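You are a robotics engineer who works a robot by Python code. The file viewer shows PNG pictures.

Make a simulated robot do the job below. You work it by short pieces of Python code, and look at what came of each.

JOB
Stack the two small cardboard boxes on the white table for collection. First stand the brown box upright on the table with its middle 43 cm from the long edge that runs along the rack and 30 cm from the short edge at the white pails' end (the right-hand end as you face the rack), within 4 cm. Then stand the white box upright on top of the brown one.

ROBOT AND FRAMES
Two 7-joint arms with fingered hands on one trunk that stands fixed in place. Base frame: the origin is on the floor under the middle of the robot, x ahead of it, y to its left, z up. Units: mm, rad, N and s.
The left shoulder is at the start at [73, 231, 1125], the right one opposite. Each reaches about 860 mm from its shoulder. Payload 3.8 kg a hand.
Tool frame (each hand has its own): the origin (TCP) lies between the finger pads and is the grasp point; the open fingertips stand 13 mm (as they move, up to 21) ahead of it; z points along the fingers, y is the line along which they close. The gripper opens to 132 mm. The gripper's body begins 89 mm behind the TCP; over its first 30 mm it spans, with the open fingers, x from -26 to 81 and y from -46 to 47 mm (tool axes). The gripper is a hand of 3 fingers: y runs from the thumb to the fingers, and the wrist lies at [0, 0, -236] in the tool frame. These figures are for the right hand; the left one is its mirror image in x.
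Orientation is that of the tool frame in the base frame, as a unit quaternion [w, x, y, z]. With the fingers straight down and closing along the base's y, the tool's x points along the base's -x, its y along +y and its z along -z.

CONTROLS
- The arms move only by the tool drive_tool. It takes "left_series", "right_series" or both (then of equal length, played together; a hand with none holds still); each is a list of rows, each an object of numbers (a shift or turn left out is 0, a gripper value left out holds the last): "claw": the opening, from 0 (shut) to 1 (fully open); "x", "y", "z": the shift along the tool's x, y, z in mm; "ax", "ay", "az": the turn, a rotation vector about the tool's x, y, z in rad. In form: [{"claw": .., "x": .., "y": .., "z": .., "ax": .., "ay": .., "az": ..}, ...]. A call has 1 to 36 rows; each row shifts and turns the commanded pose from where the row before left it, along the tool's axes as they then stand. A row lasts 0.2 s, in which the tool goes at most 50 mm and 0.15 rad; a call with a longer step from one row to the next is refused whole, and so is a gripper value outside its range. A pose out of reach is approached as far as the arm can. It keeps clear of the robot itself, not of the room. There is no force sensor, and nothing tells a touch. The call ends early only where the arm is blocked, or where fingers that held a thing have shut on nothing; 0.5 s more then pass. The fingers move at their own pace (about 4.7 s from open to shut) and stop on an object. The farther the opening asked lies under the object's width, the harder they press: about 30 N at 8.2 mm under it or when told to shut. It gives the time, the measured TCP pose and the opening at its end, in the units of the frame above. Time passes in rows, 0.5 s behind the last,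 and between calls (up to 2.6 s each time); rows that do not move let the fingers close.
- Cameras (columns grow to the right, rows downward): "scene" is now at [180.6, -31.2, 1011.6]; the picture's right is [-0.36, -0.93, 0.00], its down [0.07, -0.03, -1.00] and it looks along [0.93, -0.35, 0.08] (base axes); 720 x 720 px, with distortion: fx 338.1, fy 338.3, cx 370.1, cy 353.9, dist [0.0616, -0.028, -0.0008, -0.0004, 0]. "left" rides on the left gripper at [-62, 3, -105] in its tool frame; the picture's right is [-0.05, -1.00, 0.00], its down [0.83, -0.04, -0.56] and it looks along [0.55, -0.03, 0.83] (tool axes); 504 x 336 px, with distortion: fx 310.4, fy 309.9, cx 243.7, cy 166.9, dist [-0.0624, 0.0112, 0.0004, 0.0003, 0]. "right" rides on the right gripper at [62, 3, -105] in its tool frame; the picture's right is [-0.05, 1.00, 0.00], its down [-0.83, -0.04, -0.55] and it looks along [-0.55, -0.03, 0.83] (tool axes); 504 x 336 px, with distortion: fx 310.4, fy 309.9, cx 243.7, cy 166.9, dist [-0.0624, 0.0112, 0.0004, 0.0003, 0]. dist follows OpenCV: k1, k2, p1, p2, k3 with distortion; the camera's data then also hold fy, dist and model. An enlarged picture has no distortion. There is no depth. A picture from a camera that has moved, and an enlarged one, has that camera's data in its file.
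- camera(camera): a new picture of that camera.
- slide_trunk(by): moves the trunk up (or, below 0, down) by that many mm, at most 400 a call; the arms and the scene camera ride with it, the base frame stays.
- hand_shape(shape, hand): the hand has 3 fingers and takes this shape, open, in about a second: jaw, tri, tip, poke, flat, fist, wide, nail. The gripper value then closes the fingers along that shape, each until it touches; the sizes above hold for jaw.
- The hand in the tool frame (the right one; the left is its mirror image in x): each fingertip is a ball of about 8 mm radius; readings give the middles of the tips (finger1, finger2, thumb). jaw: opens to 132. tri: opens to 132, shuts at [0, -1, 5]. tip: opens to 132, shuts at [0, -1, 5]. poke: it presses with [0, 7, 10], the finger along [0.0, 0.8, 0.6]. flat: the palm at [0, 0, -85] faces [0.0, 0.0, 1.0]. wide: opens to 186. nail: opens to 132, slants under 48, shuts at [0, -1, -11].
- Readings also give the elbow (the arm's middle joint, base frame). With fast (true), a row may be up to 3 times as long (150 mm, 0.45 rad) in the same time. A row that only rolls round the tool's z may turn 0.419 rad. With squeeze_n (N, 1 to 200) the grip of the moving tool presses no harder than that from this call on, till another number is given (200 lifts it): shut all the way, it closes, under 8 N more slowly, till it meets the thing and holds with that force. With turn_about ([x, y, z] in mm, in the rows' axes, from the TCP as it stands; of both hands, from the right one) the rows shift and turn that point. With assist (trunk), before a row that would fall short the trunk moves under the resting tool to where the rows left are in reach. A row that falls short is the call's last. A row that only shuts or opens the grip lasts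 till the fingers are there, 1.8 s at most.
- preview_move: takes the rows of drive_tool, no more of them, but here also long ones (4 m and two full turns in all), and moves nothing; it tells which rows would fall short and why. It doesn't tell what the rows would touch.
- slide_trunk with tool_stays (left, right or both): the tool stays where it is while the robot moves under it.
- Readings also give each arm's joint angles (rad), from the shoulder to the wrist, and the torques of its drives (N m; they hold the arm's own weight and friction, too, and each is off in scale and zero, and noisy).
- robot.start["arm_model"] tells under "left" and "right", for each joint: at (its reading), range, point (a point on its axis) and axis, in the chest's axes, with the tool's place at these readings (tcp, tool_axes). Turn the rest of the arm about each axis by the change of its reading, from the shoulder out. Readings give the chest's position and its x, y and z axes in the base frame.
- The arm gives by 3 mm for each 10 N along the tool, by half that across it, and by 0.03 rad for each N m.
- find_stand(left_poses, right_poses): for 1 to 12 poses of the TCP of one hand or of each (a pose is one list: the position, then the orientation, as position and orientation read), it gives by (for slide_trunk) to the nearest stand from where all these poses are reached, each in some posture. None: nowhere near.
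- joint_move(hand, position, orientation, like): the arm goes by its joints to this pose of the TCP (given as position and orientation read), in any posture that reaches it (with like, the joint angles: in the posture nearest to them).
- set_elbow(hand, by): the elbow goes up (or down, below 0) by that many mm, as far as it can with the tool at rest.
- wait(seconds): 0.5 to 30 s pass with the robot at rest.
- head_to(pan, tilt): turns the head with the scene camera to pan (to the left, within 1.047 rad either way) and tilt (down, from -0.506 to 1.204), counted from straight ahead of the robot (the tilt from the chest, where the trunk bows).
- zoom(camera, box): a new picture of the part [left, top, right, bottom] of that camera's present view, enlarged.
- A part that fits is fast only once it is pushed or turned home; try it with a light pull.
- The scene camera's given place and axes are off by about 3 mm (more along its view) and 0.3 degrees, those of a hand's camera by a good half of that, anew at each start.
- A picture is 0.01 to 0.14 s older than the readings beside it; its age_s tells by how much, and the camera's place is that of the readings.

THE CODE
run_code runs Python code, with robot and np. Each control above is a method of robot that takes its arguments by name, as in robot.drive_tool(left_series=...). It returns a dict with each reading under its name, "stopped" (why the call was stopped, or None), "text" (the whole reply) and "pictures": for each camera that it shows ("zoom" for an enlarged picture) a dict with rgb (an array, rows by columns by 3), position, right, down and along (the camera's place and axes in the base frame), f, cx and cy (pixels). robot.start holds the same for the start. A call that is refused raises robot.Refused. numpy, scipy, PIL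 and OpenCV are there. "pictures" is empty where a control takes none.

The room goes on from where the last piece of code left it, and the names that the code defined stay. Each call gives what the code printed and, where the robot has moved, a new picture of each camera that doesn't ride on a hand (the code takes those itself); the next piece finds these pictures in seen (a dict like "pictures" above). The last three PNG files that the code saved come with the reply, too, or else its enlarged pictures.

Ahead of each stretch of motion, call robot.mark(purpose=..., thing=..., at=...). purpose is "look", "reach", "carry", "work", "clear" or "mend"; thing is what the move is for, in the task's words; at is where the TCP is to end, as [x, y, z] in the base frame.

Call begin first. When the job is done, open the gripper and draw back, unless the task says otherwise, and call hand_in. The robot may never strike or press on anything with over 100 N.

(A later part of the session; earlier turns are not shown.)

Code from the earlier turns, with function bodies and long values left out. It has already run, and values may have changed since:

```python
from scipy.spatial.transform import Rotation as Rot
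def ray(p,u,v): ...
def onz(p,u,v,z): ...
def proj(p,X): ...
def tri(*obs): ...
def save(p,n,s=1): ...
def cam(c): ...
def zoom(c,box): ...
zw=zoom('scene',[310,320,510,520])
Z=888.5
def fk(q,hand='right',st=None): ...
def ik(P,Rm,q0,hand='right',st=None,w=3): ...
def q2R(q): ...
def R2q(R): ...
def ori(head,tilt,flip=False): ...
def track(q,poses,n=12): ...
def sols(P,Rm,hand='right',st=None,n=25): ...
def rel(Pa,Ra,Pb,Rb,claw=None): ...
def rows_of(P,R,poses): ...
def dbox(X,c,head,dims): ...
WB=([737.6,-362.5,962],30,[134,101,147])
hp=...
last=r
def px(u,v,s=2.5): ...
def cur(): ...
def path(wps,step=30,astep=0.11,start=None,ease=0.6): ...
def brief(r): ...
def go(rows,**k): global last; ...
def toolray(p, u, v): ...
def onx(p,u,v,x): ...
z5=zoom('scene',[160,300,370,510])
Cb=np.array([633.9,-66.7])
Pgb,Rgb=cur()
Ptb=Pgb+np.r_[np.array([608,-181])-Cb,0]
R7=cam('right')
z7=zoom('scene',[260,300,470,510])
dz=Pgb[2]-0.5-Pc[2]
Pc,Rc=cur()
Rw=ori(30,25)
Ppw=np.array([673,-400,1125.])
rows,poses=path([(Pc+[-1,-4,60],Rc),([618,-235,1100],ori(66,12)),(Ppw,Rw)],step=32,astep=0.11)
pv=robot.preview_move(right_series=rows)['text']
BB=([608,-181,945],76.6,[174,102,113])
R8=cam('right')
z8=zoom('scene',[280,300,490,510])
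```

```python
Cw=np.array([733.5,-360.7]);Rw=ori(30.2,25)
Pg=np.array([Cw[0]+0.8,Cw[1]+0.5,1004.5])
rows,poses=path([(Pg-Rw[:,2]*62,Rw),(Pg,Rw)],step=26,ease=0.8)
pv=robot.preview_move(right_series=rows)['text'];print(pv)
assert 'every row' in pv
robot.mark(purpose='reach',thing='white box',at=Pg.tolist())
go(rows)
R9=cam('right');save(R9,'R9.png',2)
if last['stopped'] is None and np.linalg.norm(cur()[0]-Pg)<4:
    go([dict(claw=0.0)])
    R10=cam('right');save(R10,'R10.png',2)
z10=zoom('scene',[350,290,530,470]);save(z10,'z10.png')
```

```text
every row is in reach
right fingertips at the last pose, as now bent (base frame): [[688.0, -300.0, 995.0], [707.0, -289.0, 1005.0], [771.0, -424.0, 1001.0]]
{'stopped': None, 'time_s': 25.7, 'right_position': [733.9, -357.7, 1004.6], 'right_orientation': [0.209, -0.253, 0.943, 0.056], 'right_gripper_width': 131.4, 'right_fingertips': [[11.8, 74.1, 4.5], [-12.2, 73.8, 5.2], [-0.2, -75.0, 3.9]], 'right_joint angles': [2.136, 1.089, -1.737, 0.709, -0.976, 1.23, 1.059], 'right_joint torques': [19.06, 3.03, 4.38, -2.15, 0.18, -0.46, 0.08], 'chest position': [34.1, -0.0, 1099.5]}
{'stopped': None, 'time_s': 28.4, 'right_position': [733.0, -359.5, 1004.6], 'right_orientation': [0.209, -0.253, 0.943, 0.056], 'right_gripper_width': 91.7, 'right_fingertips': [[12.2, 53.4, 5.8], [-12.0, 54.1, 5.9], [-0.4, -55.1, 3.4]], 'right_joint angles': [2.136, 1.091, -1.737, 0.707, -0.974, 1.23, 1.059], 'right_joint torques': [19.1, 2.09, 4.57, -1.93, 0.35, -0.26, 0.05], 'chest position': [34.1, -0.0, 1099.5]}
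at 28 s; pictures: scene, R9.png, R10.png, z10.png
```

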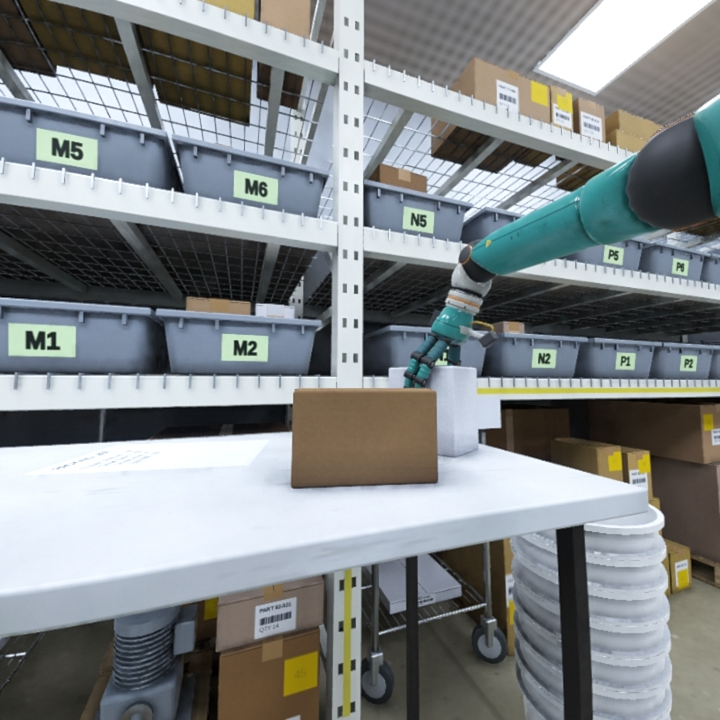

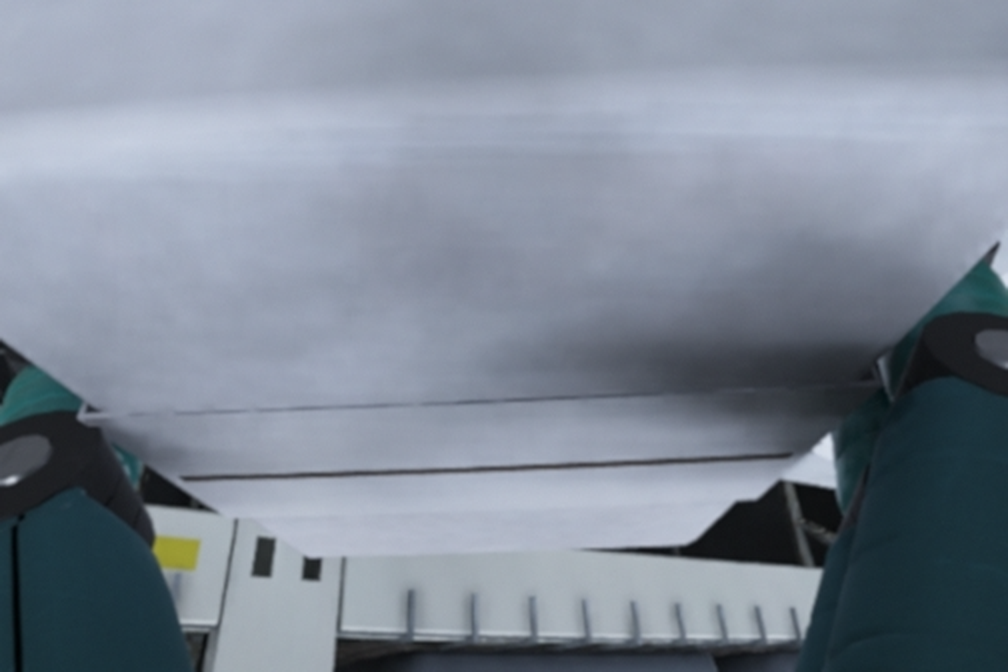

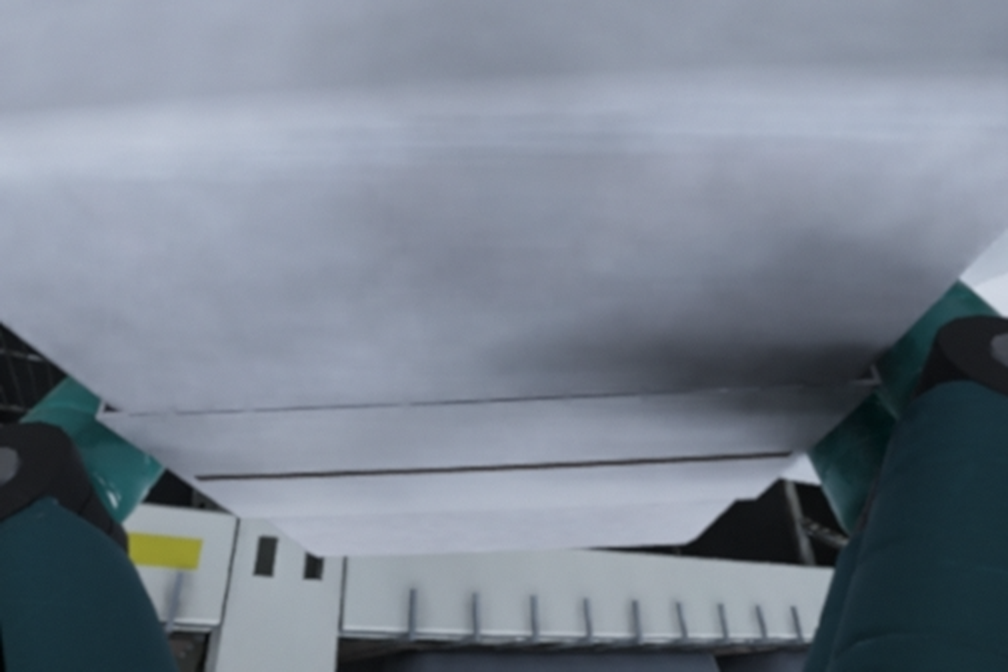

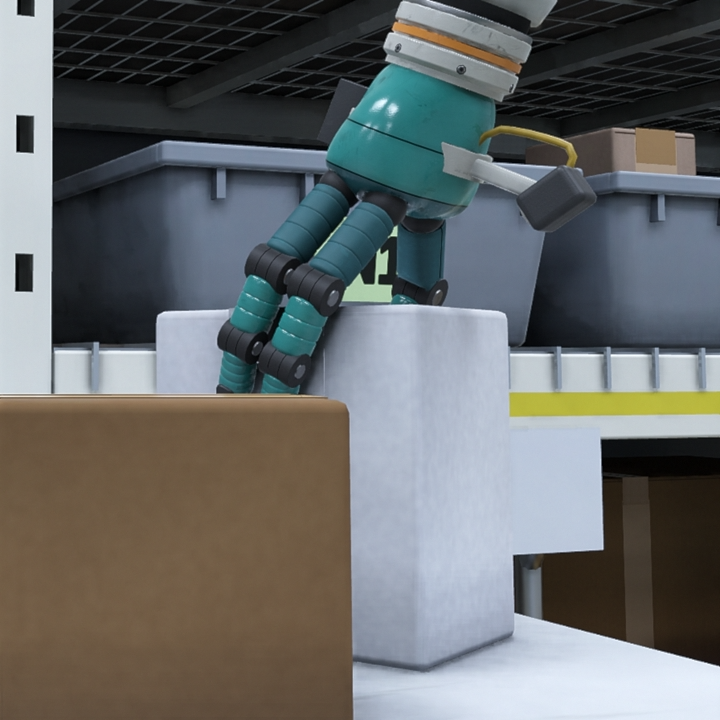

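```python
Pgw,Rgw=cur()
Cbf=np.array([607.5,-181.5]);Hb=1002-888.5
Rz=Rot.from_euler('z',76.4-30.2,degrees=True).as_matrix()
off=Pgw-np.r_[Cw,888.5]
Ptw=np.r_[Cbf,1002]+Rz@off;Rtw=Rz@Rgw
print(off,Ptw)
robot.mark(purpose='carry',thing='white box',at=Ptw.tolist())
go(rows_of(Pgw,Rgw,[(Pgw+[0,0,z_],Rgw) for z_ in (4,11,18,22)]))
R11=cam('right');save(R11,'R11.png',2)
z11=zoom('scene',[350,290,530,470]);save(z11,'z11.png')
```

```text
[ -0.5   1.2 116.1] [ 606.29 -181.03 1118.1 ]
{'stopped': None, 'time_s': 29.6, 'right_position': [732.7, -359.0, 1026.9], 'right_orientation': [0.21, -0.254, 0.942, 0.057], 'right_gripper_width': 90.5, 'right_fingertips': [[12.2, 53.4, 5.8], [-12.0, 54.1, 5.9], [-0.4, -55.1, 3.4]], 'right_joint angles': [2.166, 1.073, -1.73, 0.654, -0.977, 1.283, 1.045], 'right_joint torques': [21.23, 2.29, 5.19, -3.09, 0.37, -0.62, 0.0], 'chest position': [34.1, -0.0, 1099.5]}
at 30 s; pictures: scene, R11.png, z11.png
```

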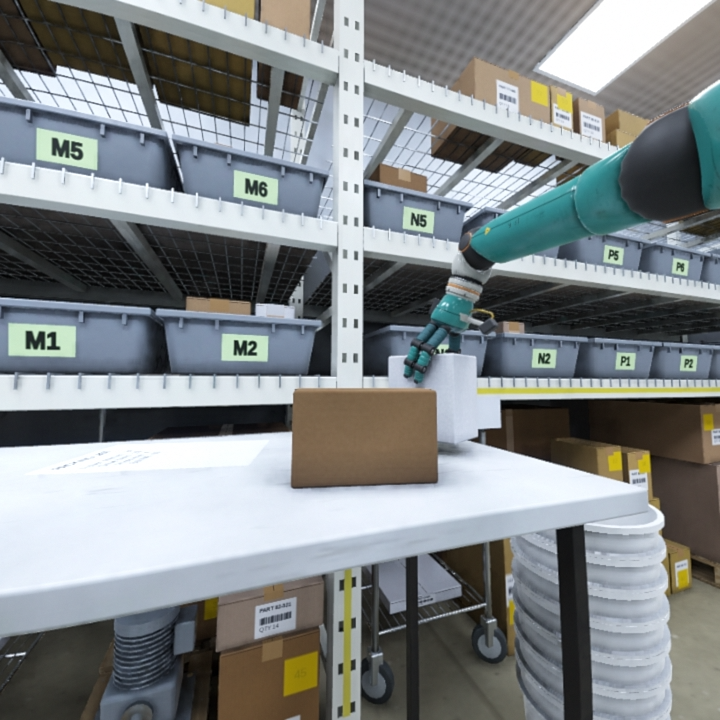

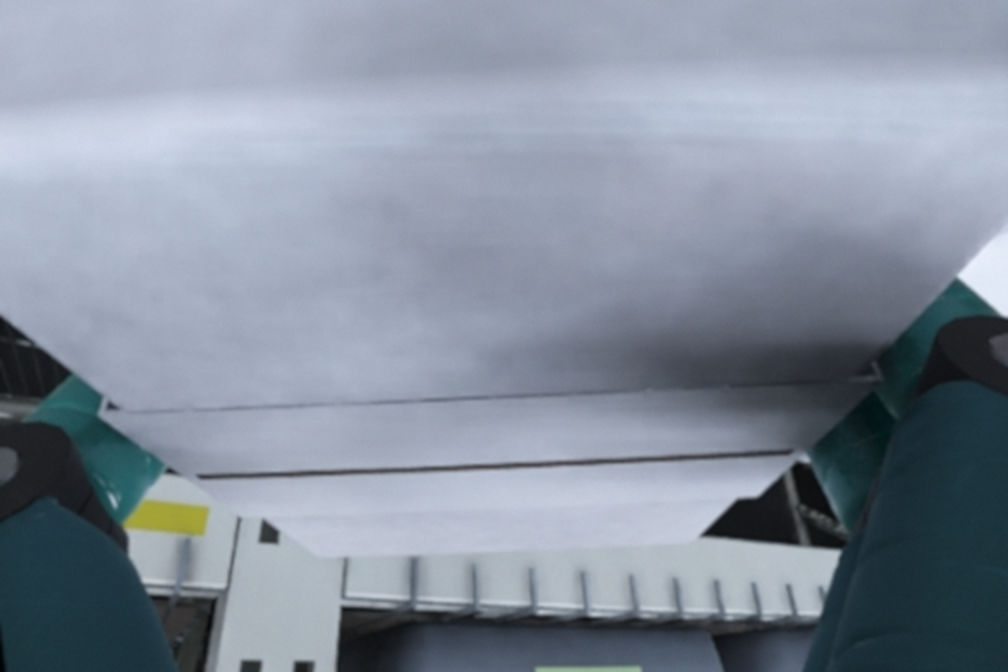

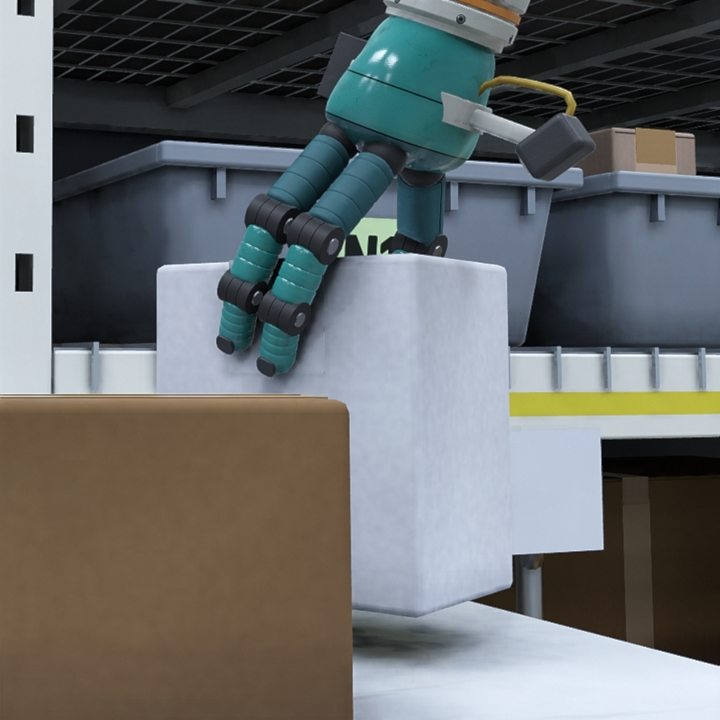

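```python
Pc,Rc=cur()
def yaw(a): return Rot.from_euler('z',a,degrees=True).as_matrix()
wl=[]
for a in np.linspace(-1,1,15):
    for z_ in np.linspace(0,147,12):
        for x_,y_ in [(a*68,51),(a*68,-51),(68,a*51),(-68,a*51)]:
            wl.append(Rgw.T@(np.r_[Cw,888.5]+yaw(30.2)@np.array([x_,y_,z_])-Pgw))
rows,poses=path([([718,-361,1095],yaw(2)@Rgw),([688,-340,1143],yaw(11)@Rgw),([620,-208,1146],yaw(41)@Rgw),(Ptw+[0,0,14],Rtw)],step=24,astep=0.09,ease=0.7)
cl=[round(min(dbox(p+R@t,*BB) for t in wl)) for p,R in poses];print(cl)
q=np.array(last['right_joint angles']);el=[]
for p,R in poses:
    q,e=ik(p,R,q,st=last);el.append(round(q[3],2))
print(el)
pv=robot.preview_move(right_series=rows)['text'];print(pv)
assert 'every row' in pv and min(cl[:-2])>17 and min(el)>0.35
robot.mark(purpose='carry',thing='white box',at=Ptw.tolist())
go(rows)
R12=cam('right');save(R12,'R12.png',2)
z12=zoom('scene',[225,220,505,500]);save(z12,'z12.png')
z13=zoom('scene',[285,310,445,470]);save(z13,'z13.png')
```

```text
[69, 69, 68, 67, 65, 62, 52, 43, 33, 27, 27, 28, 28, 28, 28, 28, 23, 18, 14]
[np.float64(0.63), np.float64(0.61), np.float64(0.58), np.float64(0.56), np.float64(0.53), np.float64(0.51), np.float64(0.51), np.float64(0.55), np.float64(0.65), np.float64(0.75), np.float64(0.83), np.float64(0.89), np.float64(0.94), np.float64(0.98), np.float64(1.02), np.float64(1.04), np.float64(1.08), np.float64(1.11), np.float64(1.13)]
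every row is in reach
right fingertips at the last pose, as now bent (base frame): [[552.0, -176.0, 1122.0], [558.0, -155.0, 1133.0], [661.0, -193.0, 1128.0]]
{'stopped': None, 'time_s': 33.9, 'right_position': [606.6, -181.8, 1131.9], 'right_orientation': [0.17, -0.601, 0.77, 0.133], 'right_gripper_width': 90.5, 'right_fingertips': [[12.2, 53.4, 5.8], [-12.0, 54.1, 5.9], [-0.4, -55.1, 3.4]], 'right_joint angles': [2.384, 1.141, -1.585, 1.127, -0.873, 1.522, 0.789], 'right_joint torques': [18.49, 0.92, 7.0, -2.63, 0.52, -0.66, 0.07], 'chest position': [34.1, -0.1, 1099.6]}
at 34 s; pictures: scene, R12.png, z12.png, z13.png
```

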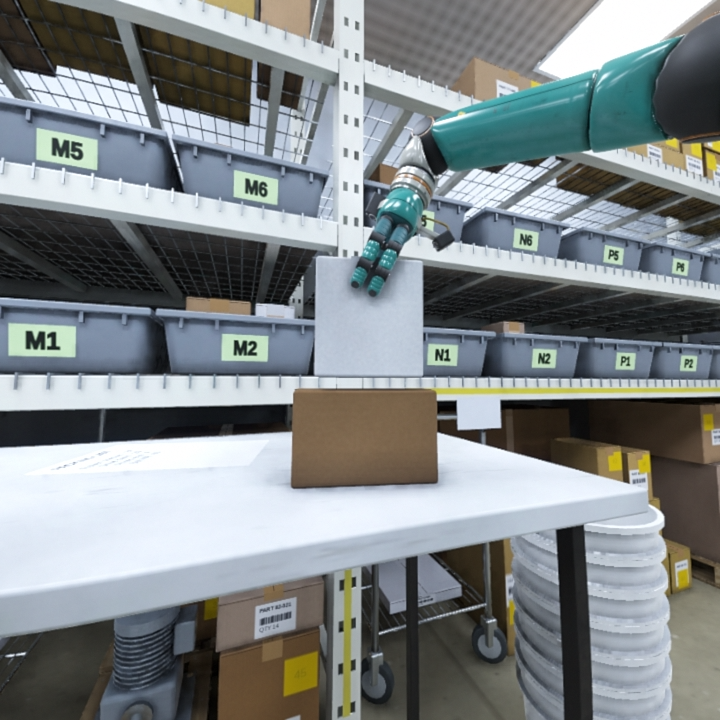

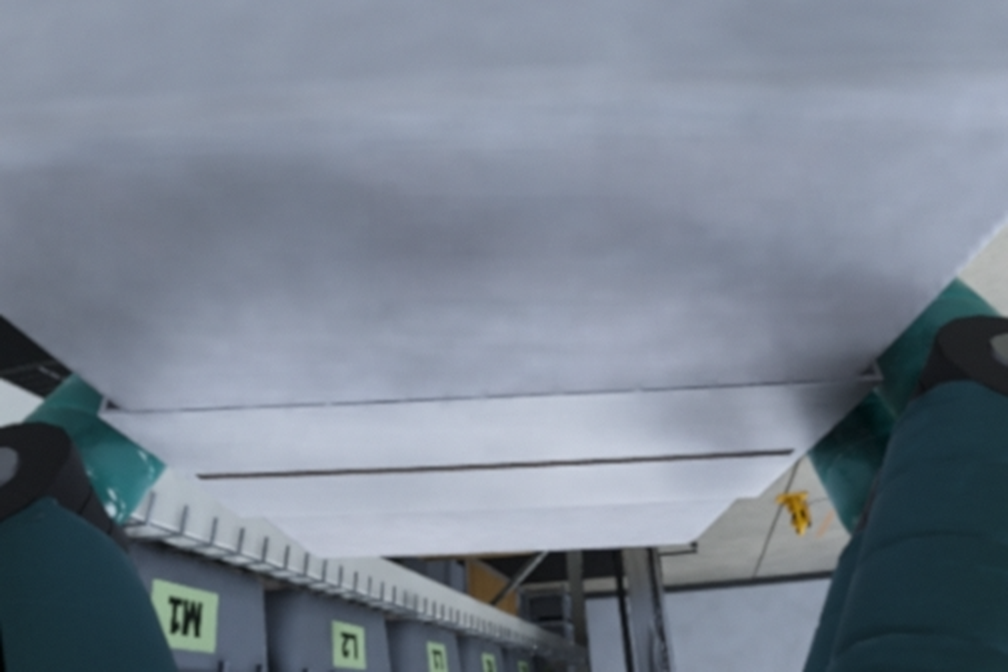

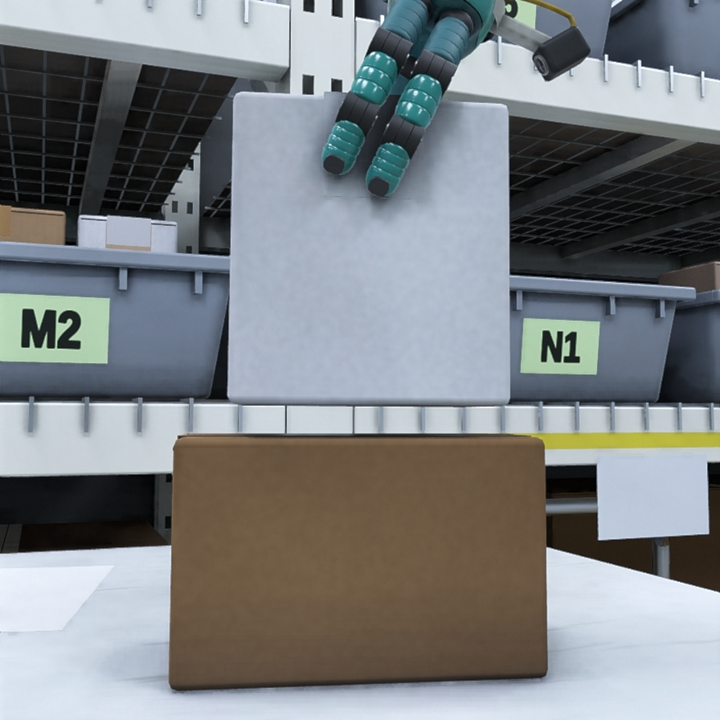

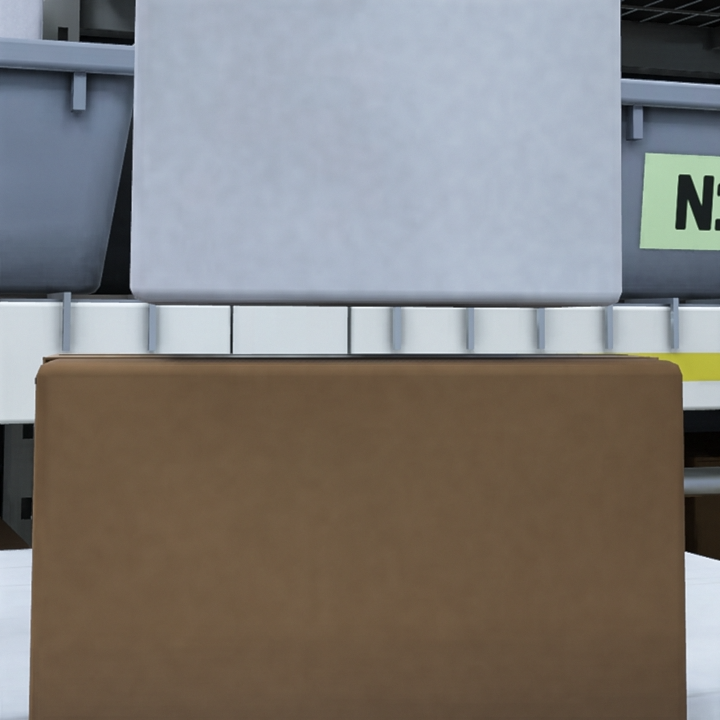

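```python
Pc,Rc=cur()
d=np.array([0.7,3.0,-15.5])
robot.mark(purpose='carry',thing='white box',at=(Pc+d).tolist())
go(rows_of(Pc,Rc,[(Pc+d*np.array([a,a,b]),Rc) for a,b in [(0.5,0.3),(0.9,0.62),(1,0.86),(1,1)]]))
z14=zoom('scene',[285,310,445,470]);save(z14,'z14.png')
R14=cam('right');save(R14,'R14.png',2)
```

```text
{'stopped': None, 'time_s': 34.9, 'right_position': [607.5, -178.1, 1116.9], 'right_orientation': [0.169, -0.6, 0.77, 0.134], 'right_gripper_width': 90.5, 'right_fingertips': [[12.2, 53.4, 5.8], [-12.0, 54.1, 5.9], [-0.4, -55.1, 3.4]], 'right_joint angles': [2.361, 1.15, -1.587, 1.166, -0.88, 1.485, 0.799], 'right_joint torques': [17.94, 0.81, 6.78, -2.95, 0.42, -0.53, -0.05], 'chest position': [34.1, 0.1, 1099.7]}
at 35 s; pictures: scene, z14.png, R14.png
```

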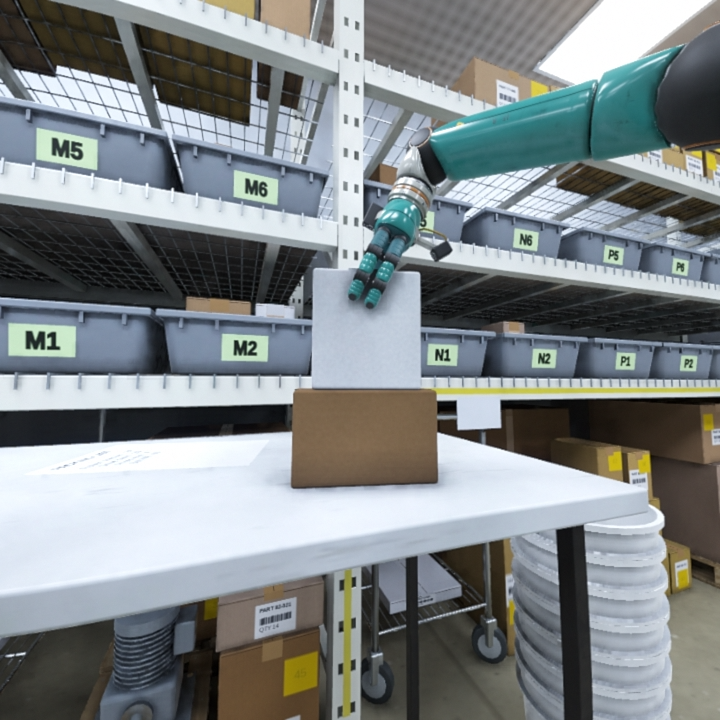

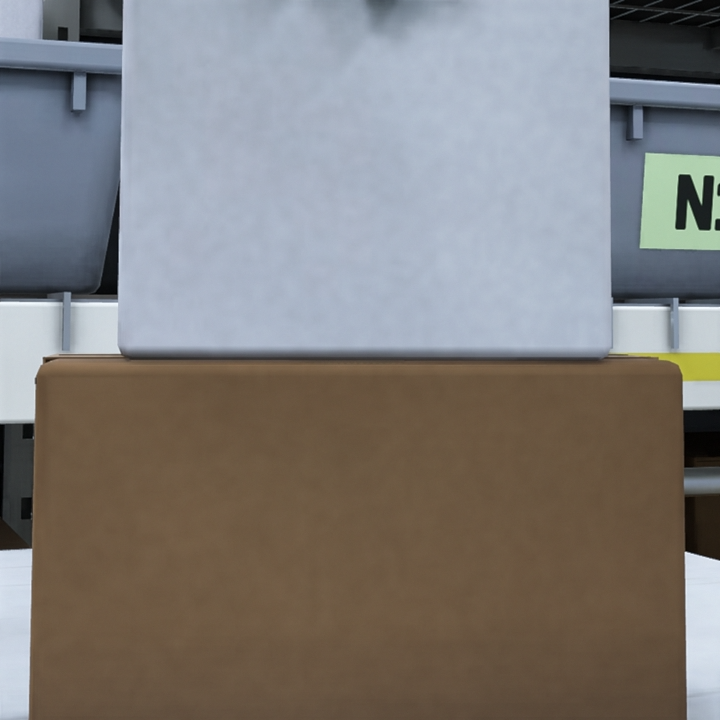

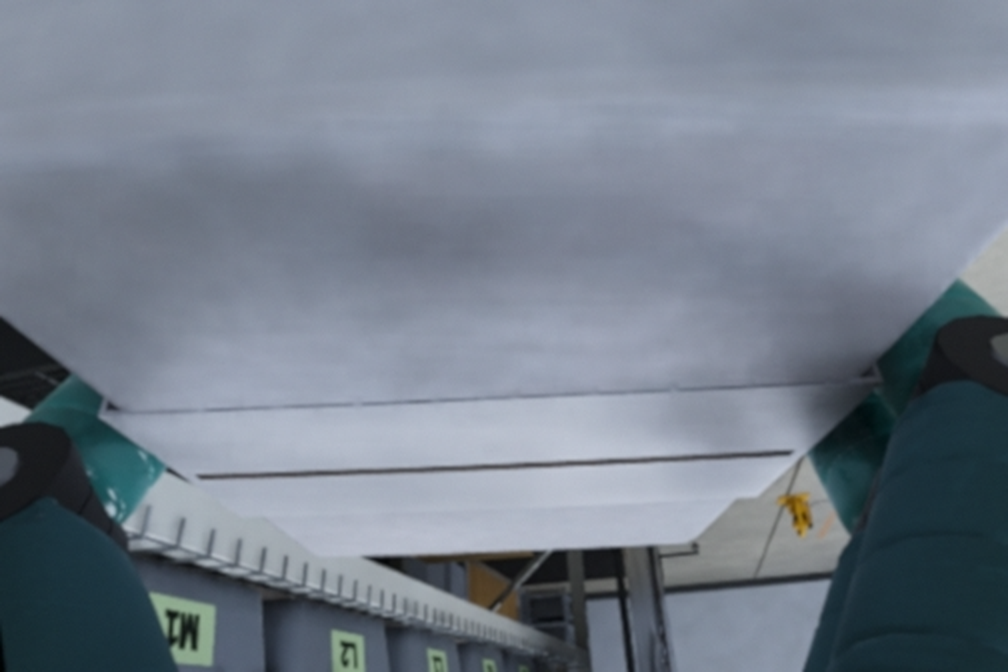

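```python
Pend=np.array([565,-345,1215.])
robot.mark(purpose='clear',thing='white box',at=Pend.tolist())
go([dict(claw=1.0)])
assert last['right_gripper_width']>125
Pc,Rc=cur()
rows,poses=path([(Pc-Rc[:,2]*70,Rc),(Pend,Rc)],step=30,ease=0.8)
pv=robot.preview_move(right_series=rows)['text'];print(pv)
assert 'every row' in pv
go(rows)
R15=cam('right');save(R15,'R15.png',2.5)
z15=zoom('scene',[225,220,505,500]);save(z15,'z15.png')
```

```text
{'stopped': None, 'time_s': 36.3, 'right_position': [608.4, -177.2, 1115.8], 'right_orientation': [0.17, -0.601, 0.77, 0.133], 'right_gripper_width': 131.7, 'right_fingertips': [[11.8, 74.5, 4.4], [-12.1, 75.3, 6.6], [0.3, -76.3, 3.7]], 'right_joint angles': [2.36, 1.15, -1.587, 1.166, -0.88, 1.484, 0.798], 'right_joint torques': [17.33, 1.24, 5.72, -2.24, 0.24, -0.32, 0.05], 'chest position': [33.9, 0.1, 1099.7]}
every row is in reach
right fingertips at the last pose, as now bent (base frame): [[491.0, -337.0, 1207.0], [495.0, -315.0, 1216.0], [639.0, -363.0, 1212.0]]
{'stopped': None, 'time_s': 38.9, 'right_position': [564.8, -347.0, 1215.5], 'right_orientation': [0.17, -0.601, 0.769, 0.134], 'right_gripper_width': 131.6, 'right_fingertips': [[12.2, 73.6, 6.6], [-11.9, 74.1, 5.9], [0.3, -76.3, 3.7]], 'right_joint angles': [2.496, 1.278, -1.583, 0.768, -0.918, 1.923, 0.471], 'right_joint torques': [14.11, -2.55, 3.83, -1.2, 0.24, -0.18, 0.03], 'chest position': [33.9, -0.0, 1099.4]}
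at 39 s; pictures: scene, R15.png, z15.png
```

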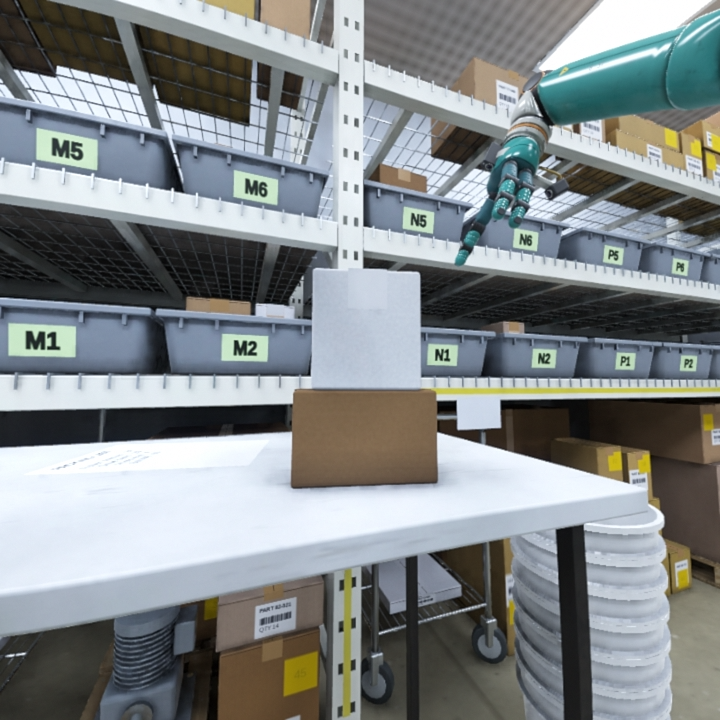

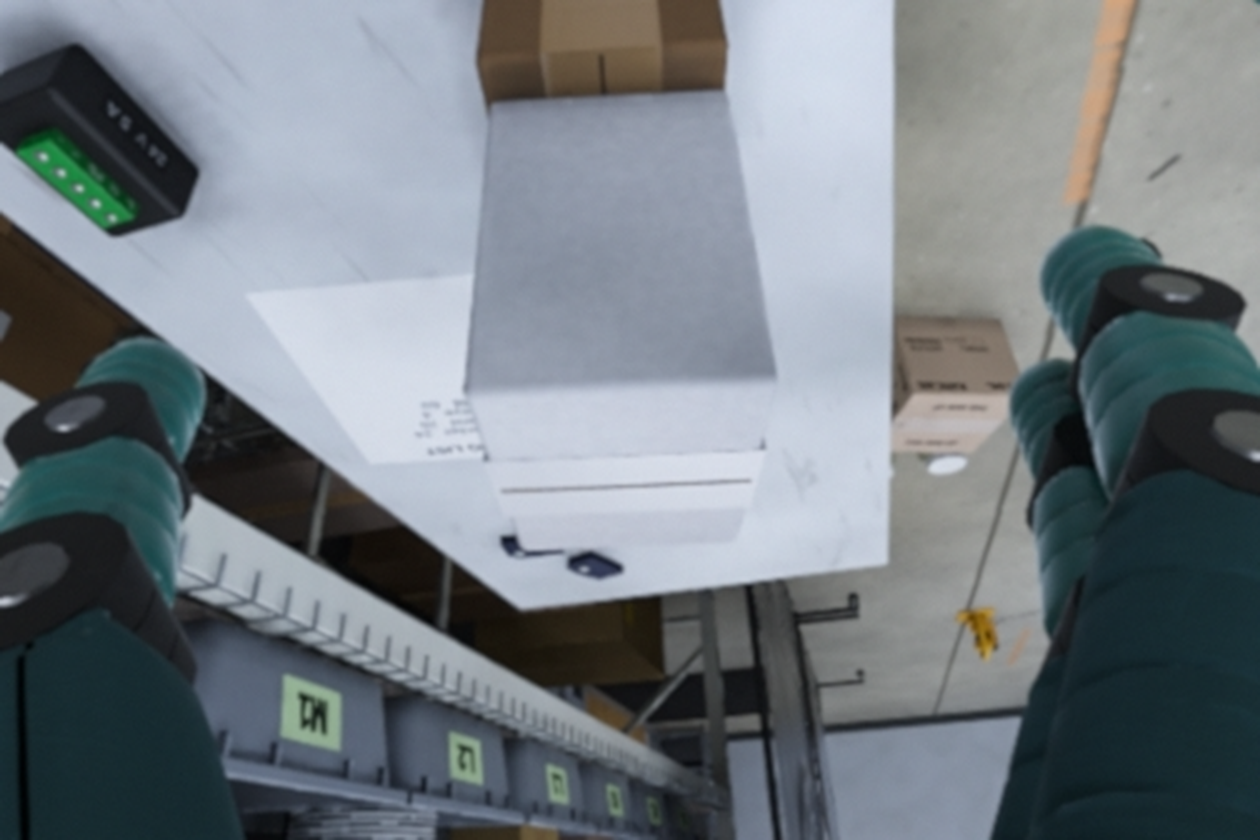

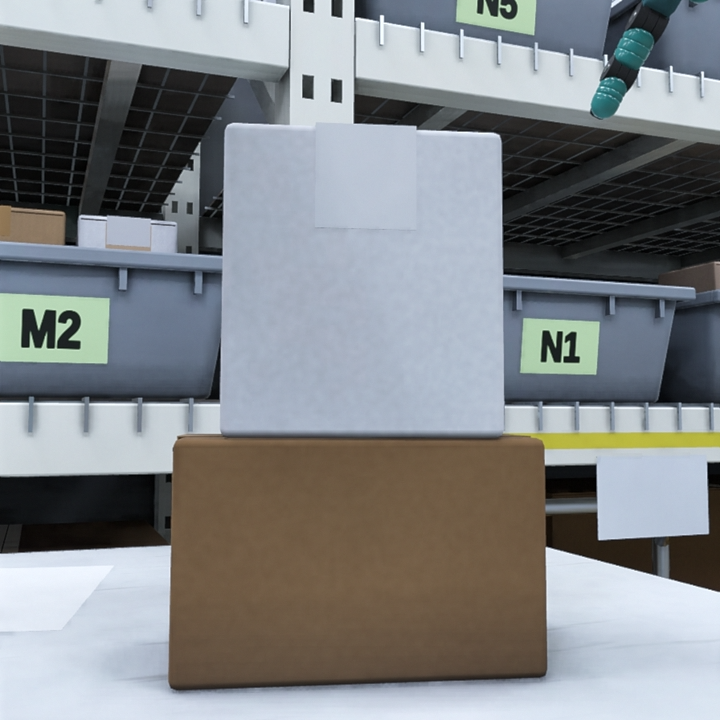

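```python
a,b=[onz(R15,*px(u,v),1002) for u,v in [(728,43),(476,58)]]
e=(b-a)/np.linalg.norm(b-a);c=(a+b)/2+np.array([-e[1],e[0],0])*86.5
be=[onz(R15,*px(u,v),Z) for u,v in [(2,213),(150,328),(521,610)]]
print(a,b,c,be)
print('from rack edge',np.mean([p[0] for p in be[:2]])-c[0],'from pail edge',c[1]+481.5)
print('white top centre',onz(R15,*px(627,486),1149))
print('psu',onz(R15,*px(199,172),Z),'paper',onz(R15,*px(247,295),Z))
```

```text
[ 538.53 -255.01 1002.  ] [ 635.57 -279.12 1002.  ] [ 607.91 -183.12 1002.  ] [array([1032.33, -213.68,  888.5 ]), array([1031.81,  -77.72,  888.5 ]), array([1030.42,  715.57,  888.5 ])]
from rack edge 424.16211367415315 from pail edge 298.37920954071495
white top centre [ 606.82 -178.53 1149.  ]
psu [ 878.39 -196.88  888.5 ] paper [928.8  -85.63 888.5 ]
at 39 s; pictures: none, as the robot has not moved
```

Request:
hand_in()

```text
Handed in.
```

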